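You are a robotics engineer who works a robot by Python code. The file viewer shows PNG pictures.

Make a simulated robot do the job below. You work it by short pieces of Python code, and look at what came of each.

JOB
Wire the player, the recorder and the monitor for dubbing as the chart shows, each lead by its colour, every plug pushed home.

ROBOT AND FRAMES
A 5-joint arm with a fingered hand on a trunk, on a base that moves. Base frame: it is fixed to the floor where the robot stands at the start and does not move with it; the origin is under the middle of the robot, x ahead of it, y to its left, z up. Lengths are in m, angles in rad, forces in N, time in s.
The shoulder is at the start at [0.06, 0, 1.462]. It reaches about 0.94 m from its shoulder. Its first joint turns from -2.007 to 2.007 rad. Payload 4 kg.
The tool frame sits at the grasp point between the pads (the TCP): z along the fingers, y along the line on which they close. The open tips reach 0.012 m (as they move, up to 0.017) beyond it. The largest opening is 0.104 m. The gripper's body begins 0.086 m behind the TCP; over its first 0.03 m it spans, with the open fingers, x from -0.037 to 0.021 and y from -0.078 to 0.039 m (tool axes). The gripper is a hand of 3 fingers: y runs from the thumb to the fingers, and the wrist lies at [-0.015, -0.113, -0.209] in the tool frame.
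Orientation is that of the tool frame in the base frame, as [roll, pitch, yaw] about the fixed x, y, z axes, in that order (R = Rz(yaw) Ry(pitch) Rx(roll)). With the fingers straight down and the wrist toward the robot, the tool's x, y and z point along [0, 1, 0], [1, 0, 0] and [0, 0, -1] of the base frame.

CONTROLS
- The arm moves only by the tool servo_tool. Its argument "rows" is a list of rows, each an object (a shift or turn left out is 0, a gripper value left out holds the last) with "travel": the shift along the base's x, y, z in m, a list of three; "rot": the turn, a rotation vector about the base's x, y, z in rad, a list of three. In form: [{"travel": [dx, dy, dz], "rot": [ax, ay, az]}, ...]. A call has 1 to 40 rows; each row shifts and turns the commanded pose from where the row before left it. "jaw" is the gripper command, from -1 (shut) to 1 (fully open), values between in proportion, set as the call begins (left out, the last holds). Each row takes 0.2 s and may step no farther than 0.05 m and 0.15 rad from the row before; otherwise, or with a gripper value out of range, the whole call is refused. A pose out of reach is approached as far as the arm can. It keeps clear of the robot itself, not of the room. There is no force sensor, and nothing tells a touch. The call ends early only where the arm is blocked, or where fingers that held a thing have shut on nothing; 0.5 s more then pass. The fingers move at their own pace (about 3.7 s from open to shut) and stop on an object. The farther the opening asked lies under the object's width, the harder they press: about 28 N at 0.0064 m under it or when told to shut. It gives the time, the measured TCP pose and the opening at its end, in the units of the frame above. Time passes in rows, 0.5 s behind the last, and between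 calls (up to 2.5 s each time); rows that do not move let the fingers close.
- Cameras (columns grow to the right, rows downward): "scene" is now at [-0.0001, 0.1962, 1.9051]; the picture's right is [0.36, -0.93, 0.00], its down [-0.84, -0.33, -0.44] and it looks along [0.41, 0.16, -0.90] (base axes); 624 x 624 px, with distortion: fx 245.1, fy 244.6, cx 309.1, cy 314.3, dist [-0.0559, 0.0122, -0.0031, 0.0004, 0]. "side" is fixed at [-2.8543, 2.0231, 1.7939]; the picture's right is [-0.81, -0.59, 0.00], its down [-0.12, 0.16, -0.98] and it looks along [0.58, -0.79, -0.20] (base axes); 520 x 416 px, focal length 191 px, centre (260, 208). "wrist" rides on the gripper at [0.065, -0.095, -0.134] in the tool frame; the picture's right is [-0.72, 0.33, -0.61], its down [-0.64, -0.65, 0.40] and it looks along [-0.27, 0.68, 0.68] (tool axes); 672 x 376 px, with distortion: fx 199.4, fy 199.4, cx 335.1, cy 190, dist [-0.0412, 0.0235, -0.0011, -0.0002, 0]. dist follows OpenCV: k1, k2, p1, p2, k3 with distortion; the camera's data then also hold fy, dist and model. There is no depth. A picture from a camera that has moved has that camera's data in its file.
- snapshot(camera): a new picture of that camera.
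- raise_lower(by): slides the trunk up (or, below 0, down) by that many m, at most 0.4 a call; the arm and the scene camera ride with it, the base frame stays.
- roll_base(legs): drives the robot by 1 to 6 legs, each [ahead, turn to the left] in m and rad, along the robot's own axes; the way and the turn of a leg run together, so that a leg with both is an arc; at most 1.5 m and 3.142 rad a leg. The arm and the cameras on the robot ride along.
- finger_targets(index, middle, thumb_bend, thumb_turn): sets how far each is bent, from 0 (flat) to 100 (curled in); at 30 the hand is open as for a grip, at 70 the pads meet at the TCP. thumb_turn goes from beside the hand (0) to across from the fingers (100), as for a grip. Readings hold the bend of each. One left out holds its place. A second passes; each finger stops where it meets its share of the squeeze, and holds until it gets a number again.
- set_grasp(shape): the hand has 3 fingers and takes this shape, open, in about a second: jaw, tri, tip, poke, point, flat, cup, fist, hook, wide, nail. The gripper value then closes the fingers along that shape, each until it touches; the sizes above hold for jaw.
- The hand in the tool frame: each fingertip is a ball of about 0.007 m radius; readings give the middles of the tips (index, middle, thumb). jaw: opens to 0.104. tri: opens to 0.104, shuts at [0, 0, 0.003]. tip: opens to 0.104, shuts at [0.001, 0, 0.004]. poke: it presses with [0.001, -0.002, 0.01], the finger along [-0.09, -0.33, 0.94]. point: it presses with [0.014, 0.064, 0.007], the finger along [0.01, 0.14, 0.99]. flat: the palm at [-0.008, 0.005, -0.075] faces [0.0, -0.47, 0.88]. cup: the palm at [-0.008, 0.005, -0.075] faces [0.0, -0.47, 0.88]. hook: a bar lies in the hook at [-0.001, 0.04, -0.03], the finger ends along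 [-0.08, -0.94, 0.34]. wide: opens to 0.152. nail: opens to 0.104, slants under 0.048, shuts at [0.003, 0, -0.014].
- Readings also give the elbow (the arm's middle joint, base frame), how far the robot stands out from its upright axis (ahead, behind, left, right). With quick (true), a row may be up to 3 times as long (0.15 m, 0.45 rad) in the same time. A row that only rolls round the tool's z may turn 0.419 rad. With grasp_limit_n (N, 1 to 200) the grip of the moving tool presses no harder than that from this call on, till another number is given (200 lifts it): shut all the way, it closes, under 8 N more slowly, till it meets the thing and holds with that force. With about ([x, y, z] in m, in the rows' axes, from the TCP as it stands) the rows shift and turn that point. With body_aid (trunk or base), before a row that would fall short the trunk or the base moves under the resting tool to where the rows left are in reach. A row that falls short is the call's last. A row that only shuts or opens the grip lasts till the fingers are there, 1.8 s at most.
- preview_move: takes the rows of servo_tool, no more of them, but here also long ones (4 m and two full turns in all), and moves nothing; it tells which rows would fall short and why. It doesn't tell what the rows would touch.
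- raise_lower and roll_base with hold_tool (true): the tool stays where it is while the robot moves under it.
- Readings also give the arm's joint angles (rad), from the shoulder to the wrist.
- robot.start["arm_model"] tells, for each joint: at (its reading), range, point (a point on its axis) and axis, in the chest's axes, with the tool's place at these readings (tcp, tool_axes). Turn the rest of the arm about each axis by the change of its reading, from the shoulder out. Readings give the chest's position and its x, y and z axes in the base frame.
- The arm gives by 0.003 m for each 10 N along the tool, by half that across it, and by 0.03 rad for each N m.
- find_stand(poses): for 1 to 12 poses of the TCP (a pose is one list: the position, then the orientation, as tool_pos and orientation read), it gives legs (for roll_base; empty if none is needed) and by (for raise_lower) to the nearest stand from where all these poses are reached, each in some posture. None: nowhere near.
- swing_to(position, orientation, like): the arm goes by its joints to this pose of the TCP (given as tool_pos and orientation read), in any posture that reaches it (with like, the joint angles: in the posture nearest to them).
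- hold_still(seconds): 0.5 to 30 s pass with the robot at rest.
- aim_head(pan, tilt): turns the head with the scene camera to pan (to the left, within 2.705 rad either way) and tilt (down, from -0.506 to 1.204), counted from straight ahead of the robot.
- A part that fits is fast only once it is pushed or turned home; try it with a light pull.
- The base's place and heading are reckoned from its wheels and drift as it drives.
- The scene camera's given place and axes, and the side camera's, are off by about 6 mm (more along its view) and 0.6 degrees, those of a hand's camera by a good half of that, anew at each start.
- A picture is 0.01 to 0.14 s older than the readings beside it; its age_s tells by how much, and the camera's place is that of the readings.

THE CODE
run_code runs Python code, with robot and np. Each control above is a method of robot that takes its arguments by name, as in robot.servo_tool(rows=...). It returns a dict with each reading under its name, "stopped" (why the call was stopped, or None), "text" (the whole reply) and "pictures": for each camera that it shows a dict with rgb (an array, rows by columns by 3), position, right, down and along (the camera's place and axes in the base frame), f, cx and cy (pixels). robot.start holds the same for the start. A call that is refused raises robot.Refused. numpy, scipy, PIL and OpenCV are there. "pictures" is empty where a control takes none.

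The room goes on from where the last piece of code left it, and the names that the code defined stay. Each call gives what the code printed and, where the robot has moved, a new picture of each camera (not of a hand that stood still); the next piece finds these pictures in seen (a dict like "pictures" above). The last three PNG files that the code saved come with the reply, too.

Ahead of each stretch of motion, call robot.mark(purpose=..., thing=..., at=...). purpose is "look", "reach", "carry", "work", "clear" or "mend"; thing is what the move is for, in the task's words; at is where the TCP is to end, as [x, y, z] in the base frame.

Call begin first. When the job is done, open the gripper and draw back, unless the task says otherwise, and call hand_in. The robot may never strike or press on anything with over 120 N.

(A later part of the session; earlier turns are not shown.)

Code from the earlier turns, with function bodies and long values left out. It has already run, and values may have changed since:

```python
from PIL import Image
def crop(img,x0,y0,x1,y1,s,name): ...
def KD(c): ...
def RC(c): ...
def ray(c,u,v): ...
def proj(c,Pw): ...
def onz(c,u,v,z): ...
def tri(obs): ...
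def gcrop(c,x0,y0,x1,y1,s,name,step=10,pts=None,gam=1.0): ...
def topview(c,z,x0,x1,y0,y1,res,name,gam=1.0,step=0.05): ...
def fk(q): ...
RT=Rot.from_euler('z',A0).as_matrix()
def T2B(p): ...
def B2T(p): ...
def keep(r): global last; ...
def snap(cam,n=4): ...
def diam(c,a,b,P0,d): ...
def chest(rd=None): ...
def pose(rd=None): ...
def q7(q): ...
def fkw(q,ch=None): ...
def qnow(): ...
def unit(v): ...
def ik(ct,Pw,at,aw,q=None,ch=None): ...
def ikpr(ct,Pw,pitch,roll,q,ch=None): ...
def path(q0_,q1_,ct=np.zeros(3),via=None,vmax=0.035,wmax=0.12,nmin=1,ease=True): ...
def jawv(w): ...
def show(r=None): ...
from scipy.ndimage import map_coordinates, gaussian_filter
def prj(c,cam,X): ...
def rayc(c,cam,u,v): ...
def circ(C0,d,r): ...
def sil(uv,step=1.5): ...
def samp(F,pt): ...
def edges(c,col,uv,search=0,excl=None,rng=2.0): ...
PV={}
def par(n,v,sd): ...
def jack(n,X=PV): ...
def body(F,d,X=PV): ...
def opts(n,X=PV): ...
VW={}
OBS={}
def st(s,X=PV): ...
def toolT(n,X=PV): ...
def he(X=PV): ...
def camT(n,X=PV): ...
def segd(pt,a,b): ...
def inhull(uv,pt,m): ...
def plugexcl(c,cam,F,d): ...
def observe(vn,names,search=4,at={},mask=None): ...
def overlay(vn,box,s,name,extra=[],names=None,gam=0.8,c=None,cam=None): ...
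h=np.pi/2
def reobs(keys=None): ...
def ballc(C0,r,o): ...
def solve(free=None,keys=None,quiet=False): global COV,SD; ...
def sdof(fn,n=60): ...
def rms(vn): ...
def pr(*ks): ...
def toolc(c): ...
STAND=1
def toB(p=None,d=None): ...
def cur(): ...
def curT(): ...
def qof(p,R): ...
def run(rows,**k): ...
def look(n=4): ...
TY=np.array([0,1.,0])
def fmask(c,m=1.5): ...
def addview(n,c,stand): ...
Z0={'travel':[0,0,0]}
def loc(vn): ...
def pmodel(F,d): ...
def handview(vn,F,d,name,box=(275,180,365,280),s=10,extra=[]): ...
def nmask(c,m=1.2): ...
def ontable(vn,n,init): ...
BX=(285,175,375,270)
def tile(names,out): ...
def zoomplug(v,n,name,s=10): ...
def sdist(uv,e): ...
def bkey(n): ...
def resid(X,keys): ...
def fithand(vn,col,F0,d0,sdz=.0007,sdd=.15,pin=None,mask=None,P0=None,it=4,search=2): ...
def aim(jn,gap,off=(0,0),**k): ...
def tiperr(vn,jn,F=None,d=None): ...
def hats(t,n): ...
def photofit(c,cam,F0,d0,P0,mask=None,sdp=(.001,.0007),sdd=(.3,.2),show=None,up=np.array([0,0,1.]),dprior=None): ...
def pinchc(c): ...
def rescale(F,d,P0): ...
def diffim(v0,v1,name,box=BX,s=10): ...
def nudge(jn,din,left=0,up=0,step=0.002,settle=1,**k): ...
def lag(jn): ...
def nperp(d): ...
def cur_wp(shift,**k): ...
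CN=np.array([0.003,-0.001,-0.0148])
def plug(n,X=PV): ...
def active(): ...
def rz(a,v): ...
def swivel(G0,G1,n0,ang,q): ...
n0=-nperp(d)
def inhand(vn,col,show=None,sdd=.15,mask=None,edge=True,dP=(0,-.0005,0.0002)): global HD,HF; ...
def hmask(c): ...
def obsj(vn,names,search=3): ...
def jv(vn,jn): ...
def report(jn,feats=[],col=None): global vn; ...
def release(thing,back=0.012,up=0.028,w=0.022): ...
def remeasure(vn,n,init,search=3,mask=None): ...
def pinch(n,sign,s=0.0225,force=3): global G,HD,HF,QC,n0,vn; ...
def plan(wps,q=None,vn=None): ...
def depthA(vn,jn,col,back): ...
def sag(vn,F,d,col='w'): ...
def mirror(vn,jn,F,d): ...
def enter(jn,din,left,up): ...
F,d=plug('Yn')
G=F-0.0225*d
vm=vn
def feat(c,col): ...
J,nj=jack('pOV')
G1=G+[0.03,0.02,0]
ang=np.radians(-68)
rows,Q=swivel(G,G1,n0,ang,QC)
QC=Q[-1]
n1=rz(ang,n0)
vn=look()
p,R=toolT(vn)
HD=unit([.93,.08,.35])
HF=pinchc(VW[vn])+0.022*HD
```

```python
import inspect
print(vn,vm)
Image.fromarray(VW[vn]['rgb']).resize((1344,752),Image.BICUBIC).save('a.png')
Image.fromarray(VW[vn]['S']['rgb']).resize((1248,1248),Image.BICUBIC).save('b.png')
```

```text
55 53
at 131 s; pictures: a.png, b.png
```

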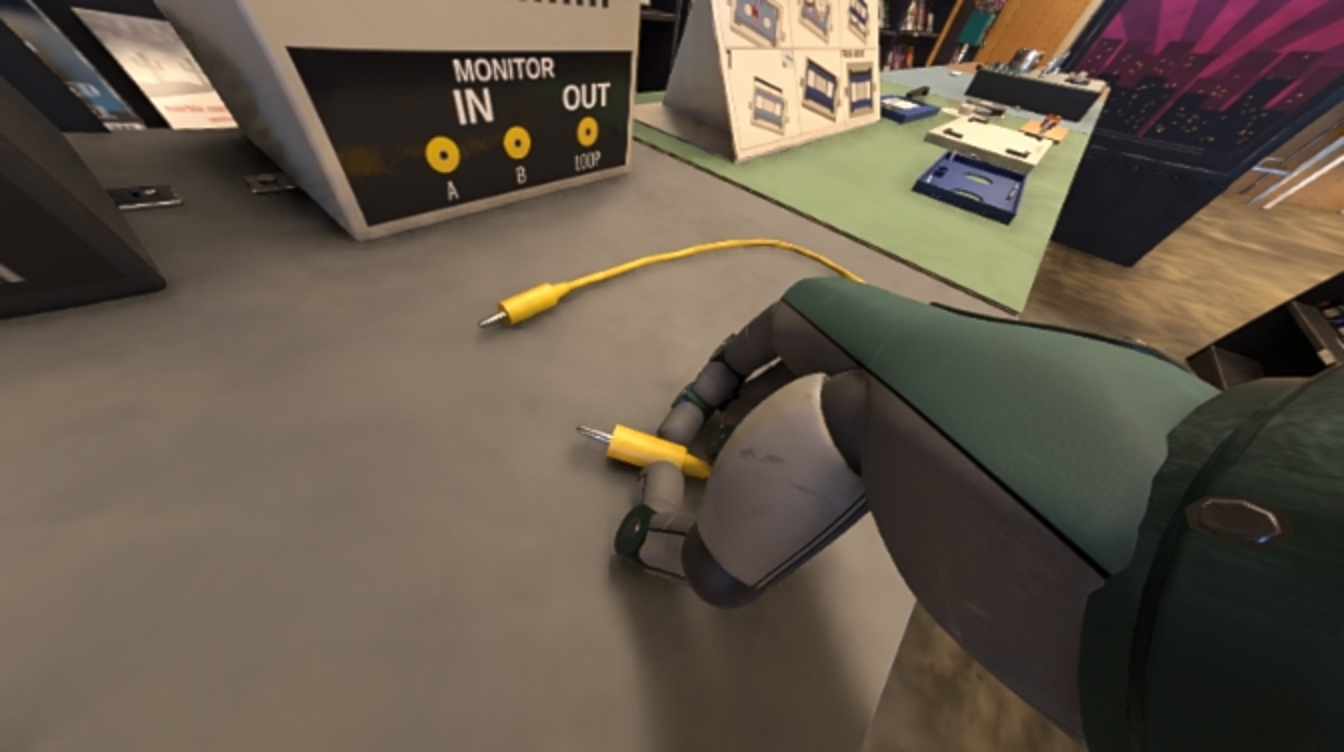

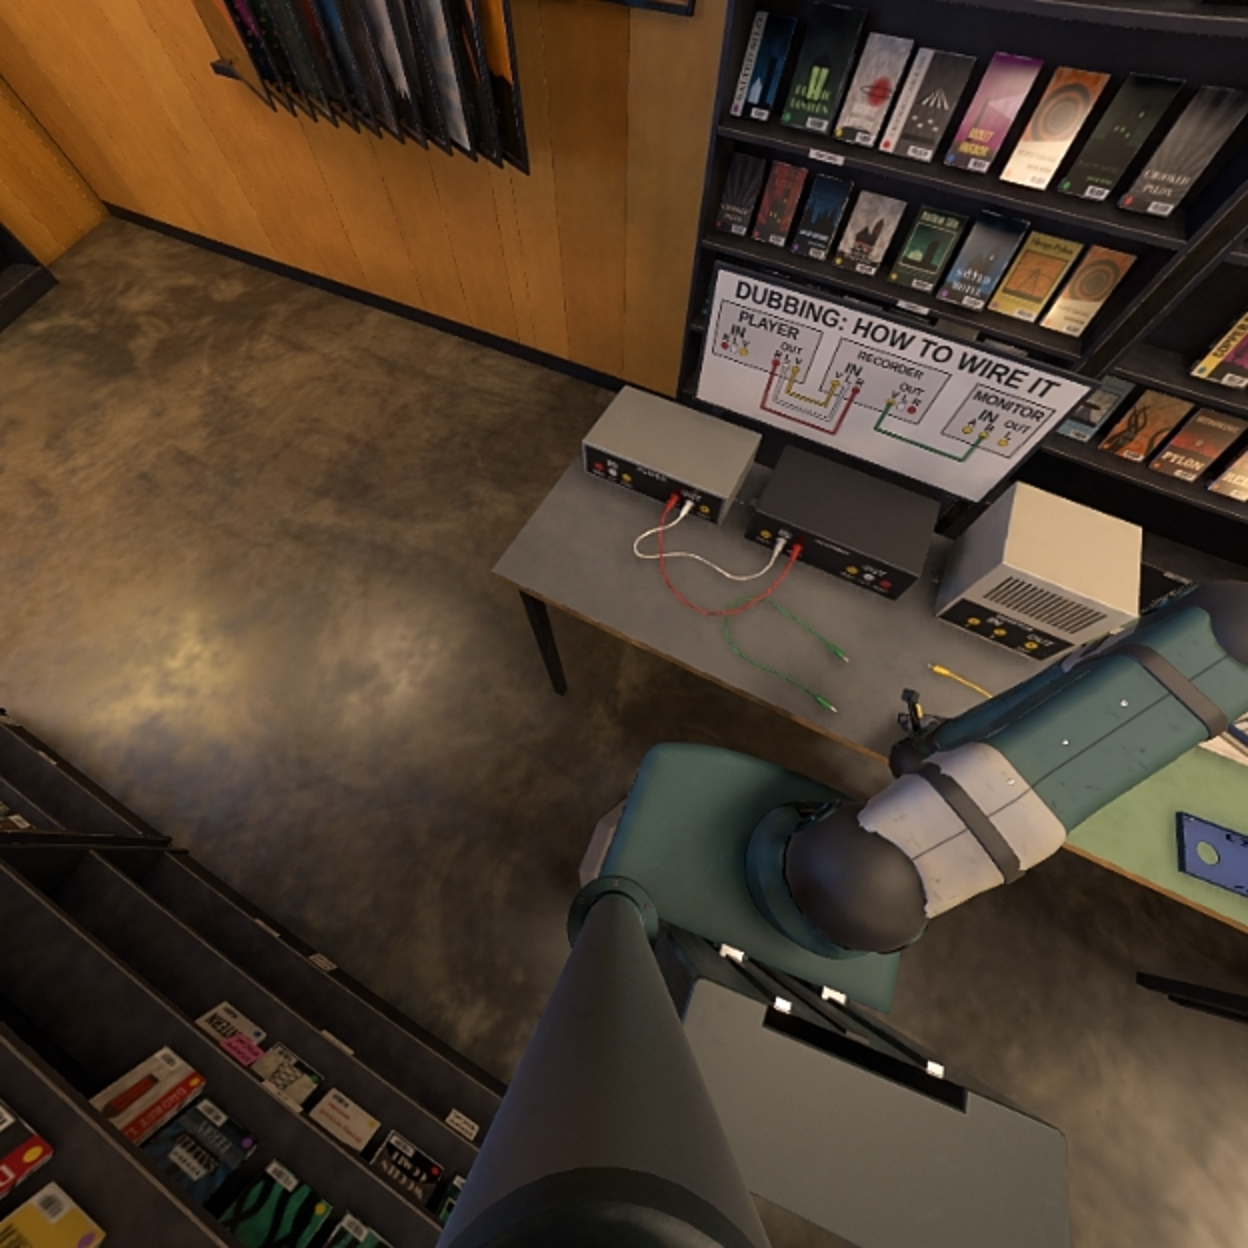

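```python
obsj(vn,['mA','mB','mL'],5)
print([k for k in OBS if k[1][0]=='m'])
ks=[k for k in OBS if k[1][0]=='m']
pr('mon','ms','zm')
solve(['mon','ms','zm']+['v'+v for v in sorted({k[0] for k in ks}) if v in (vn,vm)],ks)
pr('mon','ms','zm','v'+vn,'v'+vm)
print([ (n,jack(n)[0]) for n in ['mA','mB','mL','pOV','rIV','rOV']])
print(QC,HF,HD)
p,R=curT();print(p,R@HD,R[:,2])
print([k for k in PV if k[0] in 'YG'],[PV[k] for k in PV if k[0] in 'YG'])
overlay(vn,(190,40,330,110),8,'a.png')
```

```text
code12:34: RuntimeWarning: Mean of empty slice.
  sc=np.sqrt(np.clip(samp(F,pt[None]+S[:,None]-nn)-samp(F,pt[None]+S[:,None]+nn),0,None)).mean(1);sh=S[sc.argmax()];pt=pt+sh
numpy/_core/_methods.py:136: RuntimeWarning: invalid value encountered in divide
  ret = um.true_divide(
[('1', 'mA'), ('1', 'mB'), ('1', 'mL'), ('2', 'mA'), ('53', 'mA'), ('53', 'mB'), ('55', 'mA'), ('55', 'mB'), ('55', 'mL')]
mon [ 0.7994 -0.2517  0.01  ] None
ms [0.0499 0.0594] None
zm [0.0002] None
1/mA:0.09 1/mB:0.11 1/mL:0.09 2/mA:0.15 53/mA:0.06 53/mB:0.05
mon [ 0.7994 -0.2517  0.0099] [0.0007 0.0005 0.0086]
ms [0.0498 0.0594] [0.0004 0.0007]
zm [0.0002] [0.0004]
v55 [0. 0. 0. 0. 0. 0.] [0.0006 0.0006 0.0006 0.0016 0.0016 0.0016]
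v53 [ 0.0002  0.0005 -0.0001  0.      0.0002  0.001 ] [0.0006 0.0004 0.0004 0.0016 0.0014 0.0014]
[('mA', array([ 0.7989, -0.202 ,  0.9007])), ('mB', array([ 0.7994, -0.2517,  0.9007])), ('mL', array([ 0.8   , -0.3111,  0.9007])), ('pOV', array([0.7924, 0.3564, 0.9006])), ('rIV', array([0.7939, 0.2217, 0.9006])), ('rOV', array([0.7963, 0.0402, 0.9006]))]
[ 0.669   1.1342  2.2955 -1.1155  0.8052] [ 0.0222 -0.0074 -0.0061] [ 0.9161 -0.1667  0.3645]
[ 0.5851 -0.1693  0.8537] [0.8291 0.5297 0.1788] [ 0.4871  0.2119 -0.8473]
['Gf', 'Gn', 'Yf', 'Yn', 'Yn2', 'Yf2'] [array([ 0.663 , -0.027 , -1.5475]), array([ 0.523 , -0.0296, -1.5475]), array([ 0.6896, -0.1713,  1.575 ]), array([ 0.5502, -0.1743,  1.5677]), array([ 0.5494, -0.1695,  1.5851]), array([ 0.6889, -0.168 ,  1.625 ])]
at 131 s; pictures: a.png
```

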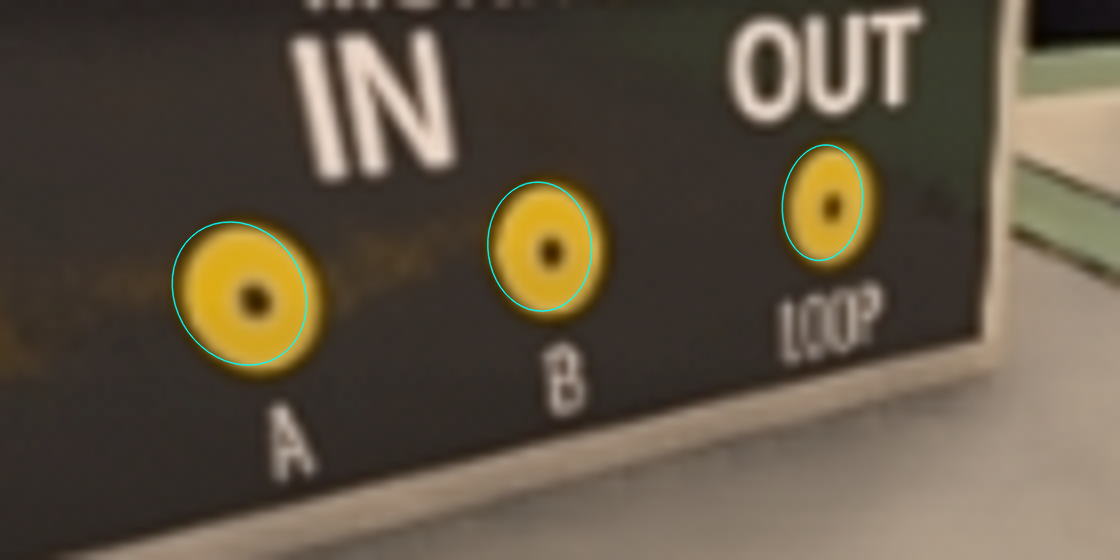

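```python
observe(vn,['mA','mB','mL'],4)
ks=[k for k in OBS if k[1][0]=='m']
solve(['mon','ms','zm','v'+vn,'v'+vm],ks)
pr('mon','ms','zm','v'+vn,'v'+vm)
overlay(vn,(190,40,330,110),8,'a.png')
# earlier scene picture with the full yellow cord
for v in list(VW)[::-1]:
    if 'S' in VW[v]: print(v,end=' ')
c=VW['51']['S'] if '51' in VW and 'S' in VW['51'] else None
gcrop(VW[vn]['S'],230,180,560,400,4,'b.png',step=20)
```

```text
1/mA:0.10 1/mB:0.11 1/mL:0.10 2/mA:0.16 53/mA:0.07 53/mB:0.05 55/mA:0.04 55/mB:0.08 55/mL:0.06
mon [ 0.7998 -0.252   0.0138] [0.0004 0.0004 0.0045]
ms [0.0499 0.0598] [0.0002 0.0003]
zm [-0.] [0.0003]
v55 [ 0.0007  0.0008  0.0004  0.     -0.0004  0.0016] [0.0005 0.0004 0.0004 0.0014 0.0014 0.0014]
v53 [ 0.0002  0.0004 -0.0002  0.      0.0004  0.0008] [0.0006 0.0004 0.0004 0.0016 0.0014 0.0014]
55 54 53 52 51 50 49 48 47 46 45 44 43 42 41 40 39 38 37 36 35 34 33 32 31 30 29 28 27 26 25 24 23 22 21 20 19 18 17 16 15 14 13 12 11 10 9 8 7 5 4
at 131 s; pictures: a.png, b.png
```

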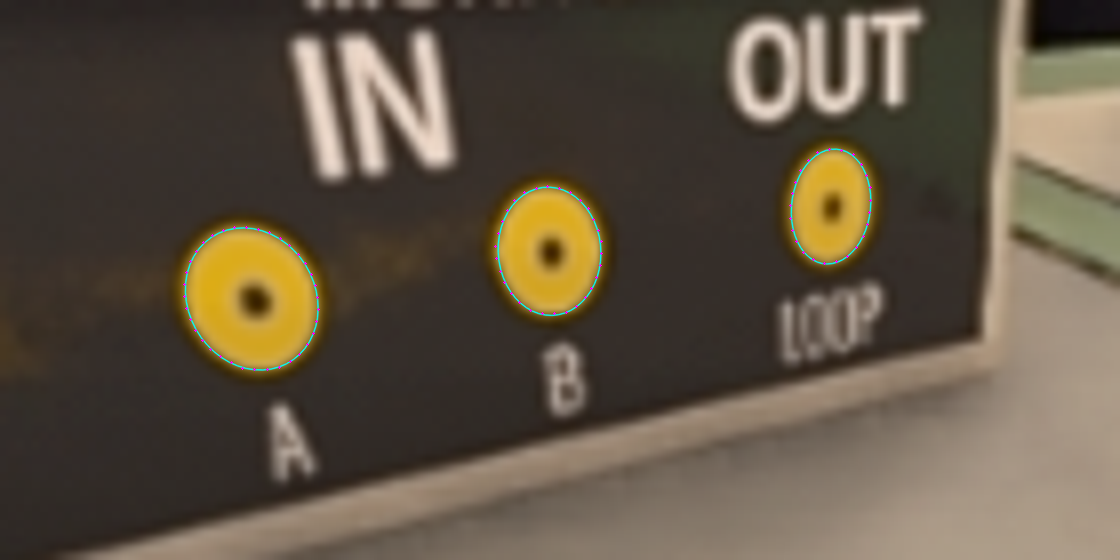

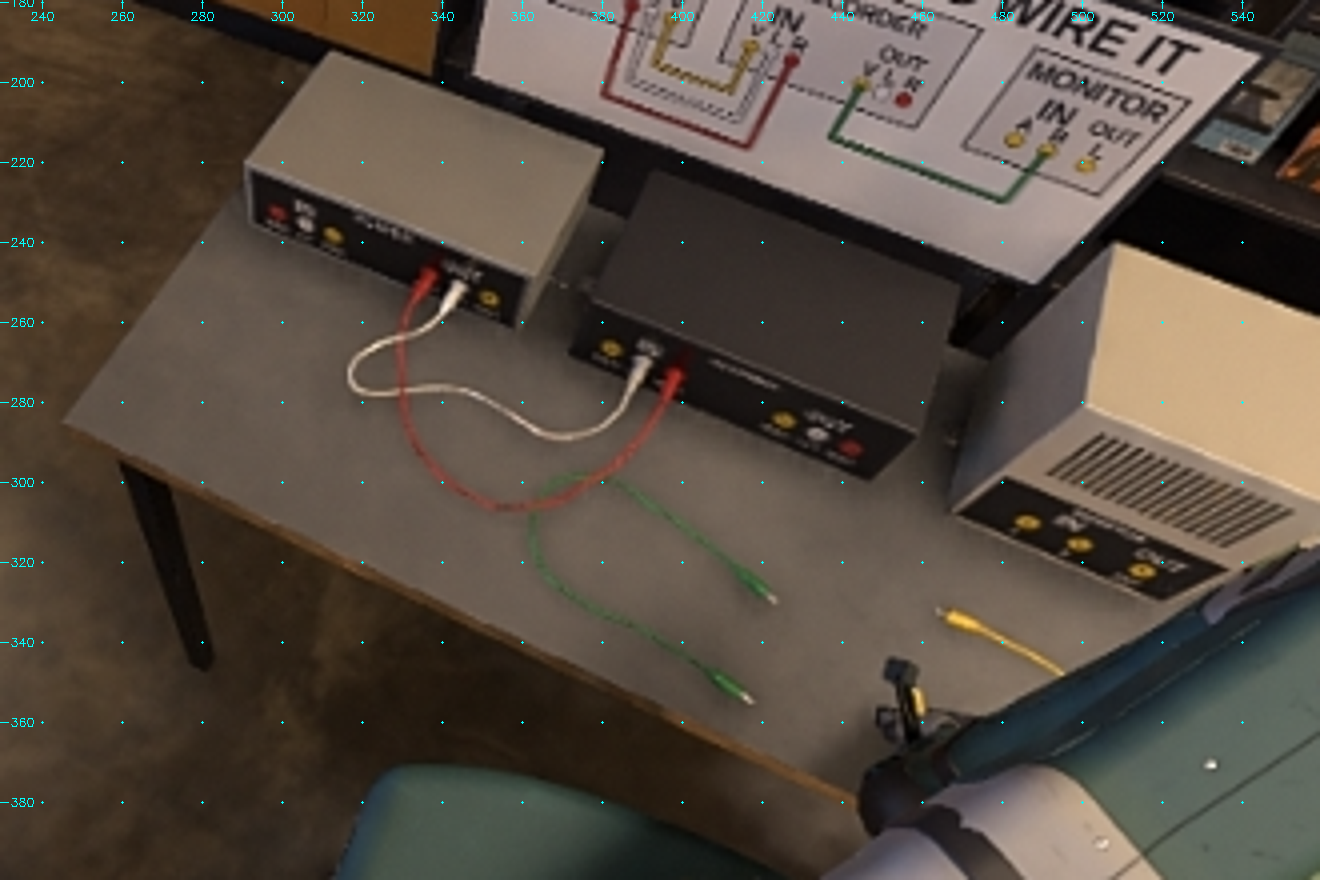

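```python
J,nj=jack('pOV')
robot.mark(purpose='carry',thing='yellow lead to the player OUT VIDEO jack',at=toB(J-0.07*nj).tolist())
run([Z0],jaw=-1,grasp_limit_n=24)
vn=look()
HF,HD=fithand(vn,'y',HF,HD,sdd=.1);handview(vn,HF,HD,'a.png',BX,8)
p,R=toolT(vn);print(p+R@HF,R@HD)
def wps_():
    return [dict(ct=CN,P=G1+[0,0,.02],at=TY,aw=n1,vmax=.008,ease=False),
     aim('pOV',0.035,seed=[-.5,1.2,1.2,.6,2.3],via=[np.array([.63,-.17,1.16]),np.array([.76,-.05,1.22]),np.array([.73,.35,1.15])],vmax=.04)]
rows,Q=plan(wps_(),q=QC);print(len(rows))
t,M=st(STAND)
for q in Q[::2]:
    p,R,pts=fkw(q);print(q.round(2),(t+M@p).round(3),(M@R@HD).round(2),(M@R[:,2]).round(2))
```

```text
t 131.9 stopped None TCP(T) [ 0.5845 -0.1689  0.8546] ori [-3.135, -0.559, 0.876] w 0.0055 bend [76.0, 99.0, 50.0, 100.0] 
 tips [[0.0037, 0.0062, -0.0145], [-0.0083, -0.0033, -0.055], [0.0029, -0.0145, -0.015]] q [ 0.667  1.126  2.302 -1.108  0.808] chest [0.1234, 0.083, 1.2627]
in hand F [ 0.0232 -0.0047 -0.005 ] d [ 0.904  -0.0444  0.4252] tip [ 0.0349 -0.0053  0.0005] grip s 0.0219 off [-0.0002 -0.0003] sd [0.0002 0.0004 0.0007 0.0391 0.0694 0.0914] n 38 13 rms 0.45
[ 0.5988 -0.1586  0.8704] [0.8967 0.4263 0.1195]
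30
[ 0.67  1.13  2.3  -1.12  0.81] [ 0.585 -0.171  0.853] [0.9  0.43 0.12] [ 0.49  0.21 -0.85]
[ 0.67  1.09  2.32 -1.1   0.81] [ 0.585 -0.171  0.866] [0.9  0.43 0.12] [ 0.49  0.21 -0.85]
[ 0.67  0.99  2.38 -1.05  0.84] [ 0.587 -0.171  0.893] [0.91 0.4  0.14] [ 0.5   0.22 -0.84]
[ 0.66  0.81  2.45 -0.91  0.93] [ 0.593 -0.167  0.942] [0.92 0.35 0.17] [ 0.52  0.25 -0.82]
[ 0.62  0.6   2.5  -0.73  1.03] [ 0.605 -0.156  0.995] [0.93 0.29 0.21] [ 0.54  0.29 -0.79]
[ 0.56  0.42  2.51 -0.52  1.16] [ 0.621 -0.134  1.044] [0.94 0.24 0.24] [ 0.56  0.34 -0.75]
[ 0.47  0.28  2.49 -0.32  1.3 ] [ 0.641 -0.098  1.084] [0.94 0.21 0.27] [ 0.56  0.41 -0.72]
[ 0.34  0.21  2.45 -0.16  1.45] [ 0.661 -0.046  1.112] [0.94 0.19 0.28] [ 0.55  0.48 -0.68]
[ 0.19  0.19  2.39 -0.05  1.6 ] [0.679 0.02  1.124] [0.94 0.19 0.27] [ 0.52  0.56 -0.64]
[0.03 0.25 2.31 0.01 1.75] [0.693 0.094 1.121] [0.95 0.2  0.25] [ 0.47  0.63 -0.61]
[-0.12  0.35  2.22  0.04  1.9 ] [0.703 0.17  1.102] [0.96 0.21 0.21] [ 0.43  0.69 -0.59]
[-0.25  0.49  2.11  0.06  2.05] [0.709 0.24  1.069] [0.97 0.2  0.17] [ 0.39  0.72 -0.57]
[-0.35  0.64  1.98  0.07  2.18] [0.713 0.296 1.026] [0.98 0.17 0.12] [ 0.37  0.74 -0.57]
[-0.41  0.8   1.85  0.07  2.3 ] [0.717 0.335 0.978] [0.99 0.13 0.07] [ 0.38  0.74 -0.56]
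[-0.45  0.94  1.74  0.07  2.4 ] [0.721 0.357 0.93 ] [1.   0.07 0.03] [ 0.39  0.72 -0.57]
[-0.46  1.05  1.65  0.07  2.47] [0.725 0.365 0.889] [ 1.    0.01 -0.  ] [ 0.42  0.71 -0.57]
at 132 s; pictures: scene, wrist, side, a.png
```

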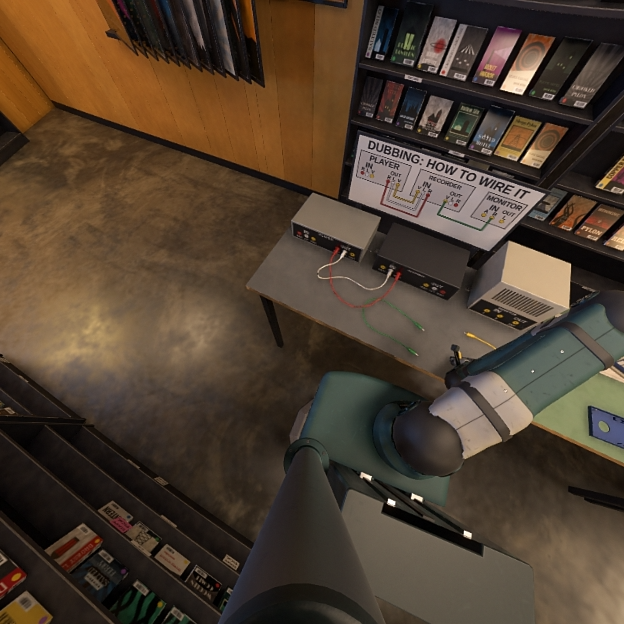

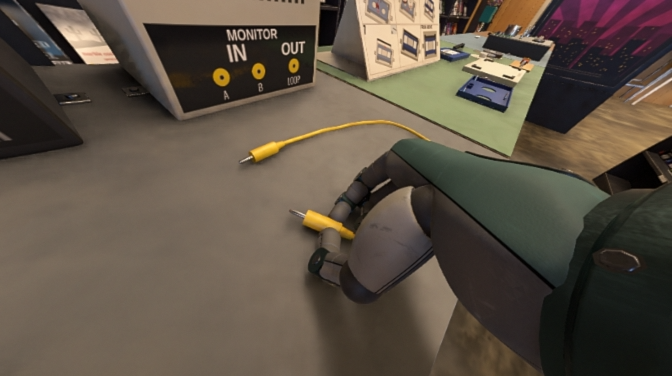

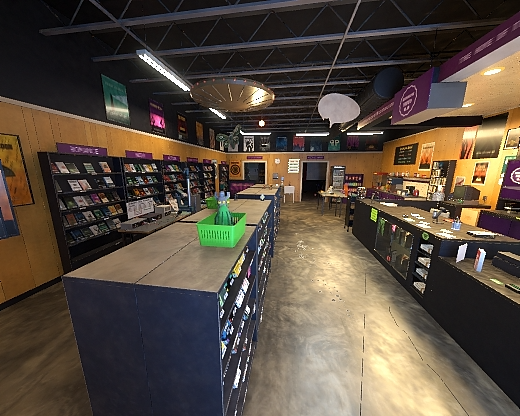

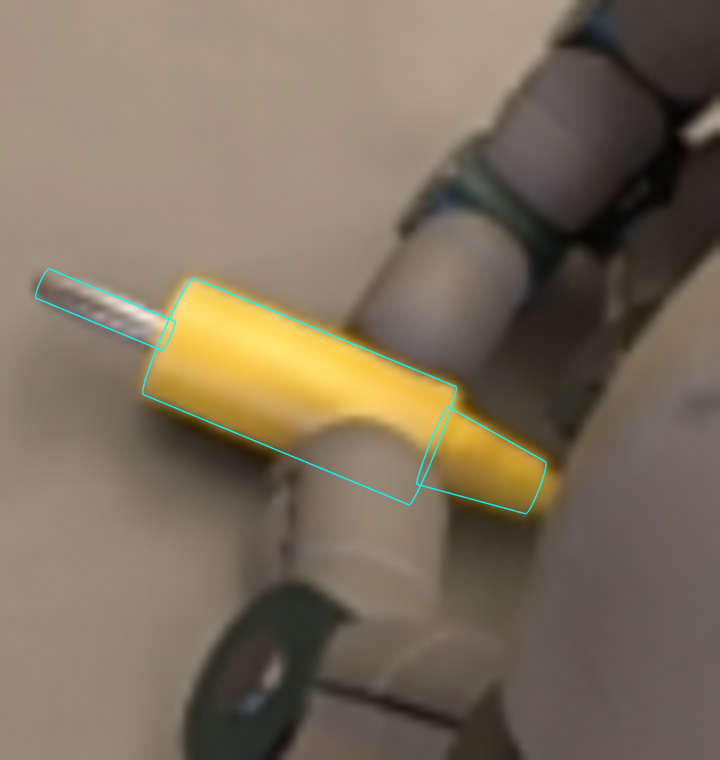

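```python
run(rows)
vn=look()
obsj(vn,['pOV'],4);loc(vn)
inhand(vn,'y',show='c.png');e=tiperr(vn,'pOV')
handview(vn,HF,HD,'a.png',(230,130,390,290),6,extra=jv(vn,'pOV'))
Image.fromarray(VW[vn]['rgb']).resize((1344,752),Image.BICUBIC).save('b.png')
```

```text
t 139.1 stopped None TCP(T) [0.7229 0.3681 0.8886] ori [-2.189, -0.235, 0.117] w 0.0036 bend [76.0, 100.0, 50.0, 100.0] 
 tips [[0.0072, 0.0054, -0.0139], [-0.0081, -0.0025, -0.0594], [0.0009, -0.0144, -0.014]] q [-0.461  1.054  1.653  0.051  2.47 ] chest [0.1239, 0.0832, 1.2626]
pOV:0.07(39)
corr [ 0.0005  0.0009  0.0006 -0.0001 -0.0004  0.0006]
in hand F [ 0.0238 -0.0076 -0.0051] d [ 0.9235 -0.1479  0.3538] tip [ 0.0358 -0.0095 -0.0005] grip s 0.0213 off [-0.      0.0001] sd [0.0003 0.0004 0.0006 0.0396 0.0642 0.0857] n 38 10 rms 0.45
photo F [ 0.0235 -0.0071 -0.005 ] d [ 0.9223 -0.1365  0.3616] tip [ 0.0355 -0.0088 -0.0003] s 0.0209 off [0.0002 0.0001] blur [ 0.8156  1.3016 -0.0433] sd [0.     0.0001 0.0001 0.0008 0.0007] rms 0.49
=> F [ 0.0236 -0.0072 -0.0051] d [ 0.9227 -0.1403  0.359 ] tip [ 0.0356 -0.0091 -0.0004]
pin end from jack (in,left,up) mm [-35.7   3.9   2.2] axis (left,up) deg [0.5 7.2]
at 139 s; pictures: scene, wrist, side, c.png, a.png, b.png
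```

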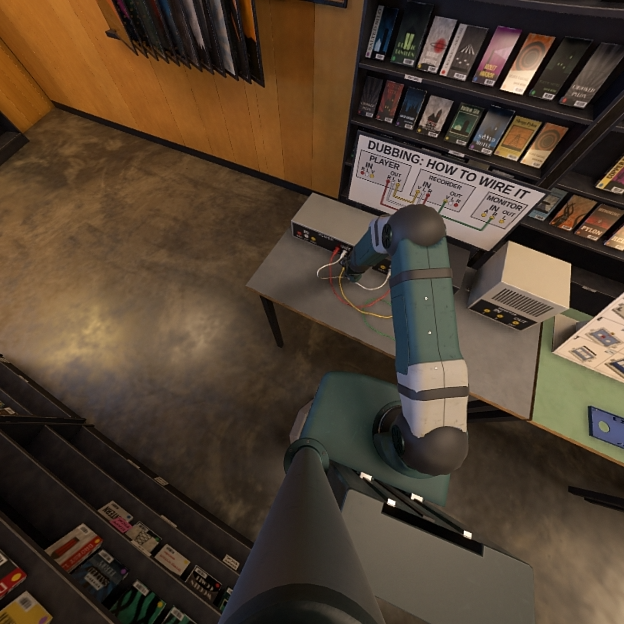

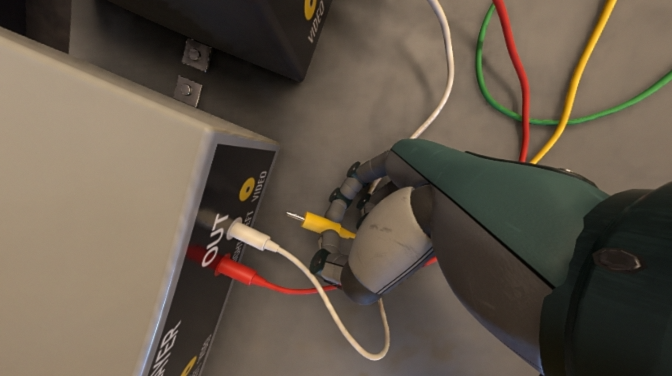

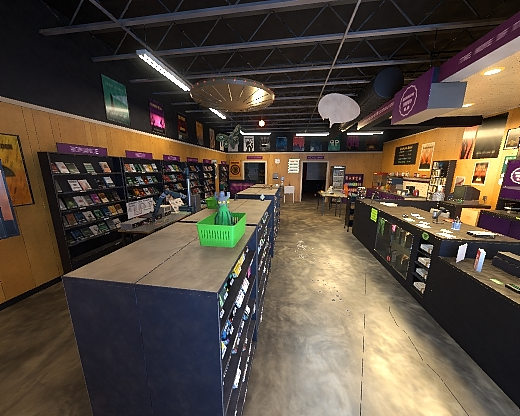

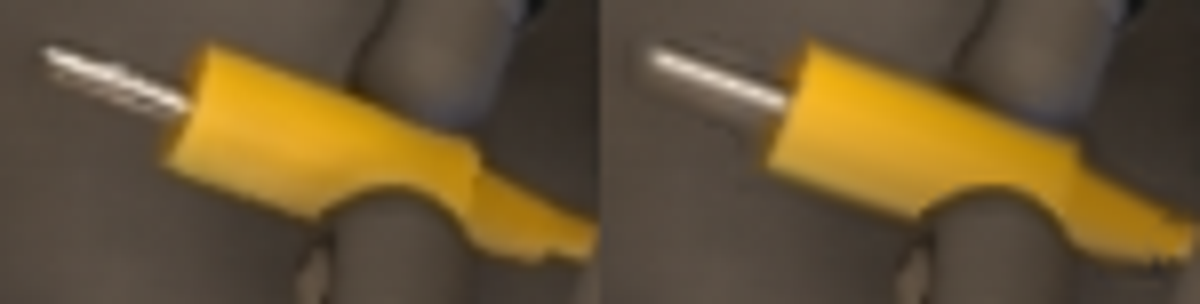

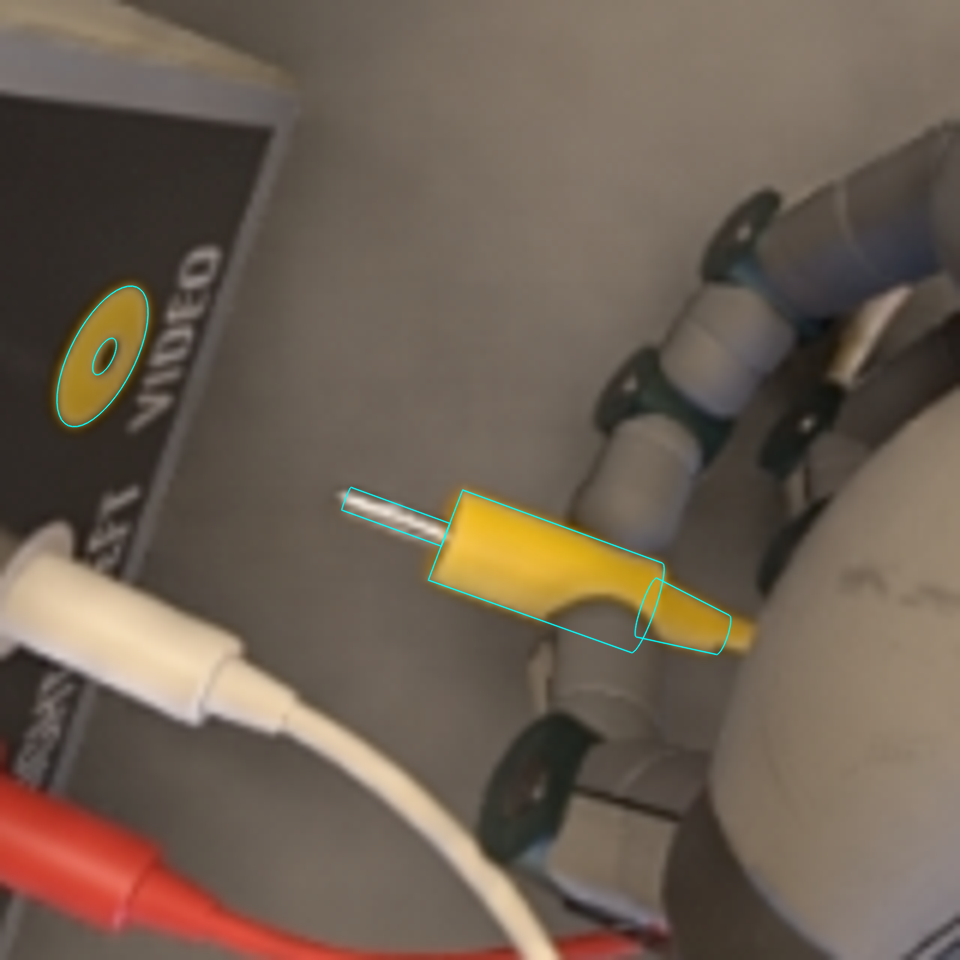

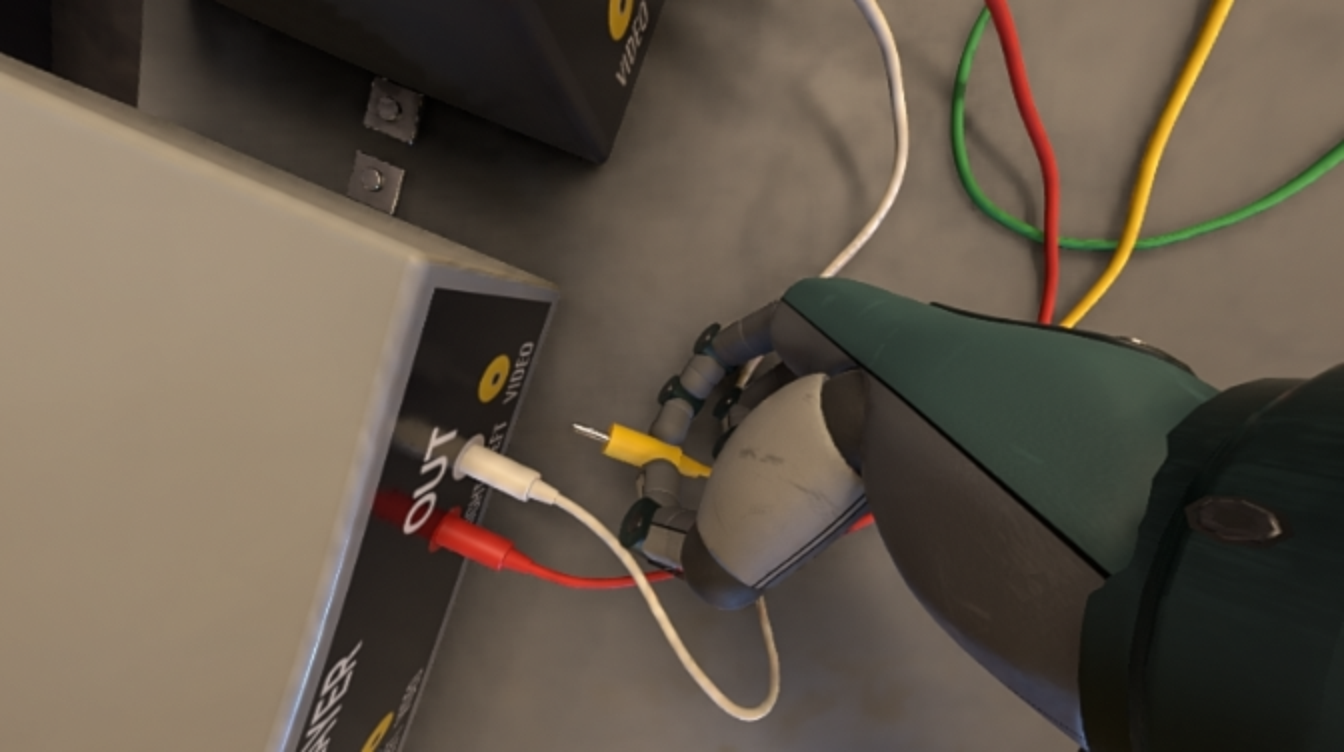

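```python
sag(vn,HF,HD,'w')
for n in ['Wp','Rp']:
    for i in range(3):
        observe(vn,[n],0,mask=hmask(VW[vn]));solve([n],[(vn,n)],quiet=True)
    pr(n)
overlay(vn,(200,200,300,300),10,'a.png',extra=pmodel(*plug('Wp'))[::2]+pmodel(*plug('Rp'))[::2],names=['pOL','pOR'])
gcrop(VW[vn]['S'],290,220,440,360,7,'b.png',step=20)
rows,Q=plan([aim('pOV',0.004,vmax=.008)],vn=vn);print(len(rows),Q[-1])
p,R,_=fkw(Q[-1]);print(t+M@p,M@R)
```

```text
[-0.51 -0.83 -0.79 -0.75 -0.82 -0.98 -0.84  2.06 -1.32 -1.08 -1.03 -0.88 -0.71 -0.58]
Wp [ 0.0008 -0.0294 -0.0142] [0.0007 0.0285 0.0468]
Rp [-0.0018 -0.0108  0.0018] [0.0004 0.0358 0.0431]
5 [-0.4294  1.1109  1.4287  0.3657  2.4518]
[0.7543 0.3628 0.8884] [[ 0.9271 -0.1319  0.3507]
 [-0.3438 -0.6713  0.6566]
 [ 0.1489 -0.7293 -0.6678]]
at 139 s; pictures: a.png, b.png
```

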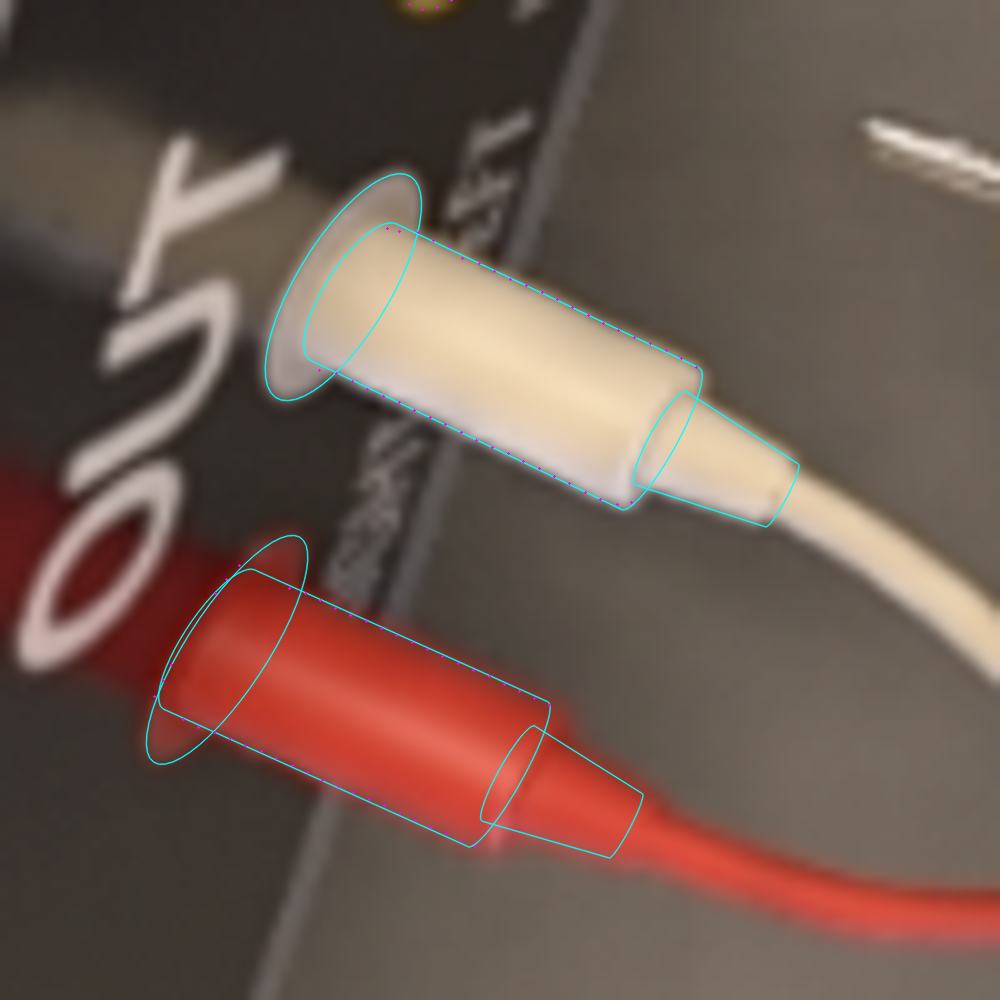

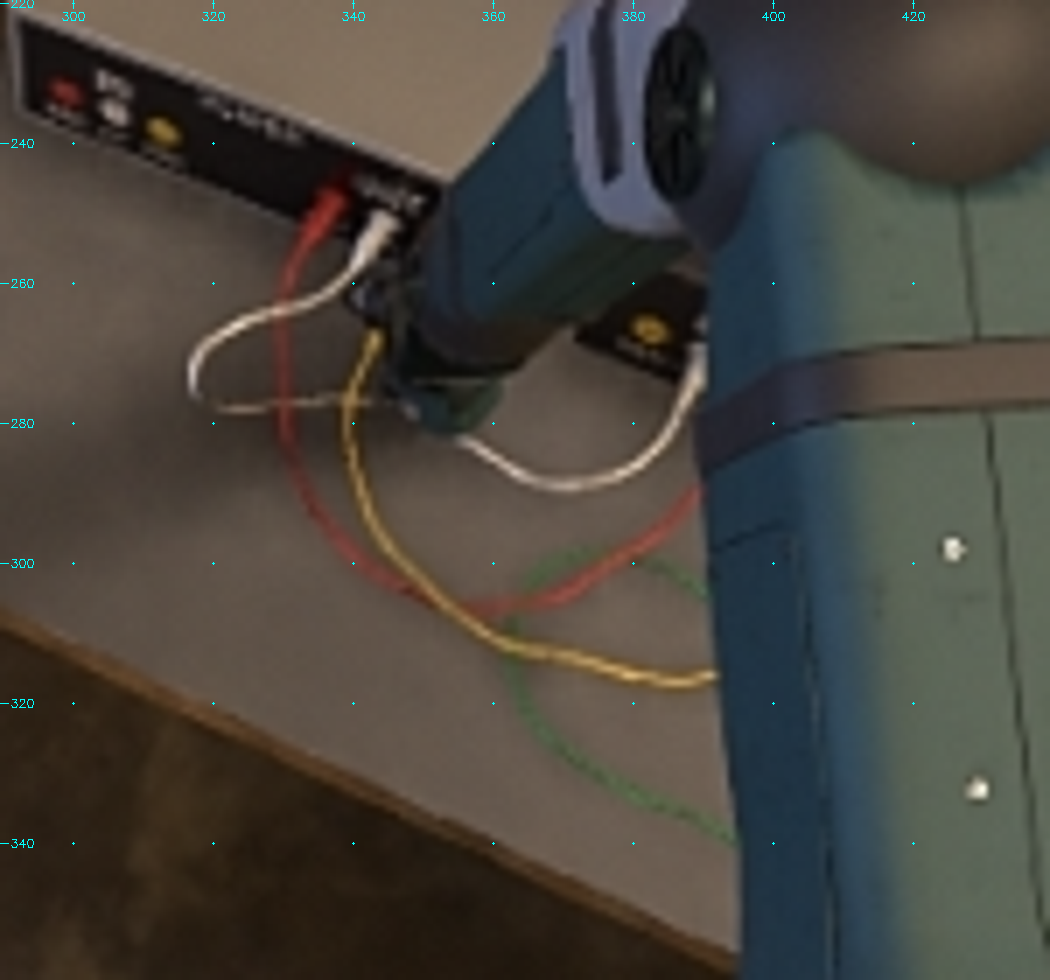

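```python
def seatprof(v,n,ch=None,offs=(-.0048,.0048)):
    """position of the body's rear shoulder along the axis, relative to flush (mm, + = out)"""
    c=VW[v];cam=camT(v);X=dict(PV);X[n]=PV[n]*[0,1,1];F,d=plug(n,X);L=PV['Lb'][0]
    s=unit(np.cross(d,F-L*d-cam[0]));Y=c['fl']@[.299,.587,.114] if ch is None else c['fl'][...,ch]
    g=np.arange(-.004,.004,.00005);o=[]
    for a in offs:
        uv=prj(c,cam,F-(L+g[:,None])*d+a*s);y=map_coordinates(Y,[uv[:,1],uv[:,0]],order=3);gr=-np.gradient(y);w=np.clip(gr-.5*gr.max(),0,None);o.append((w*g).sum()/w.sum()*1000)
    return np.round(o,2)
print(seatprof(vn,'Wp',0,(-.0055,-.005,.005,.0055)),seatprof(vn,'Rp',0,(-.0055,-.005,.005,.0055)))
for n in ['Wp','Rp']: PV[n][0]=0
overlay(vn,(200,200,300,300),10,'a.png',extra=pmodel(*plug('Wp'))[::2]+pmodel(*plug('Rp'))[::2],names=['pOL','pOR'])
crop(VW[vn]['rgb'],200,200,300,300,10,'b.png')
print(PV['Lb'],PV['Rb'],PV['Wr'],PV['Rr'])
```

```text
[1.35 1.56 1.4  1.37] [0.48 0.44 0.54 0.72]
[0.027] [0.0059] [0. 0. 0.] [0. 0. 0.]
at 139 s; pictures: a.png, b.png
```

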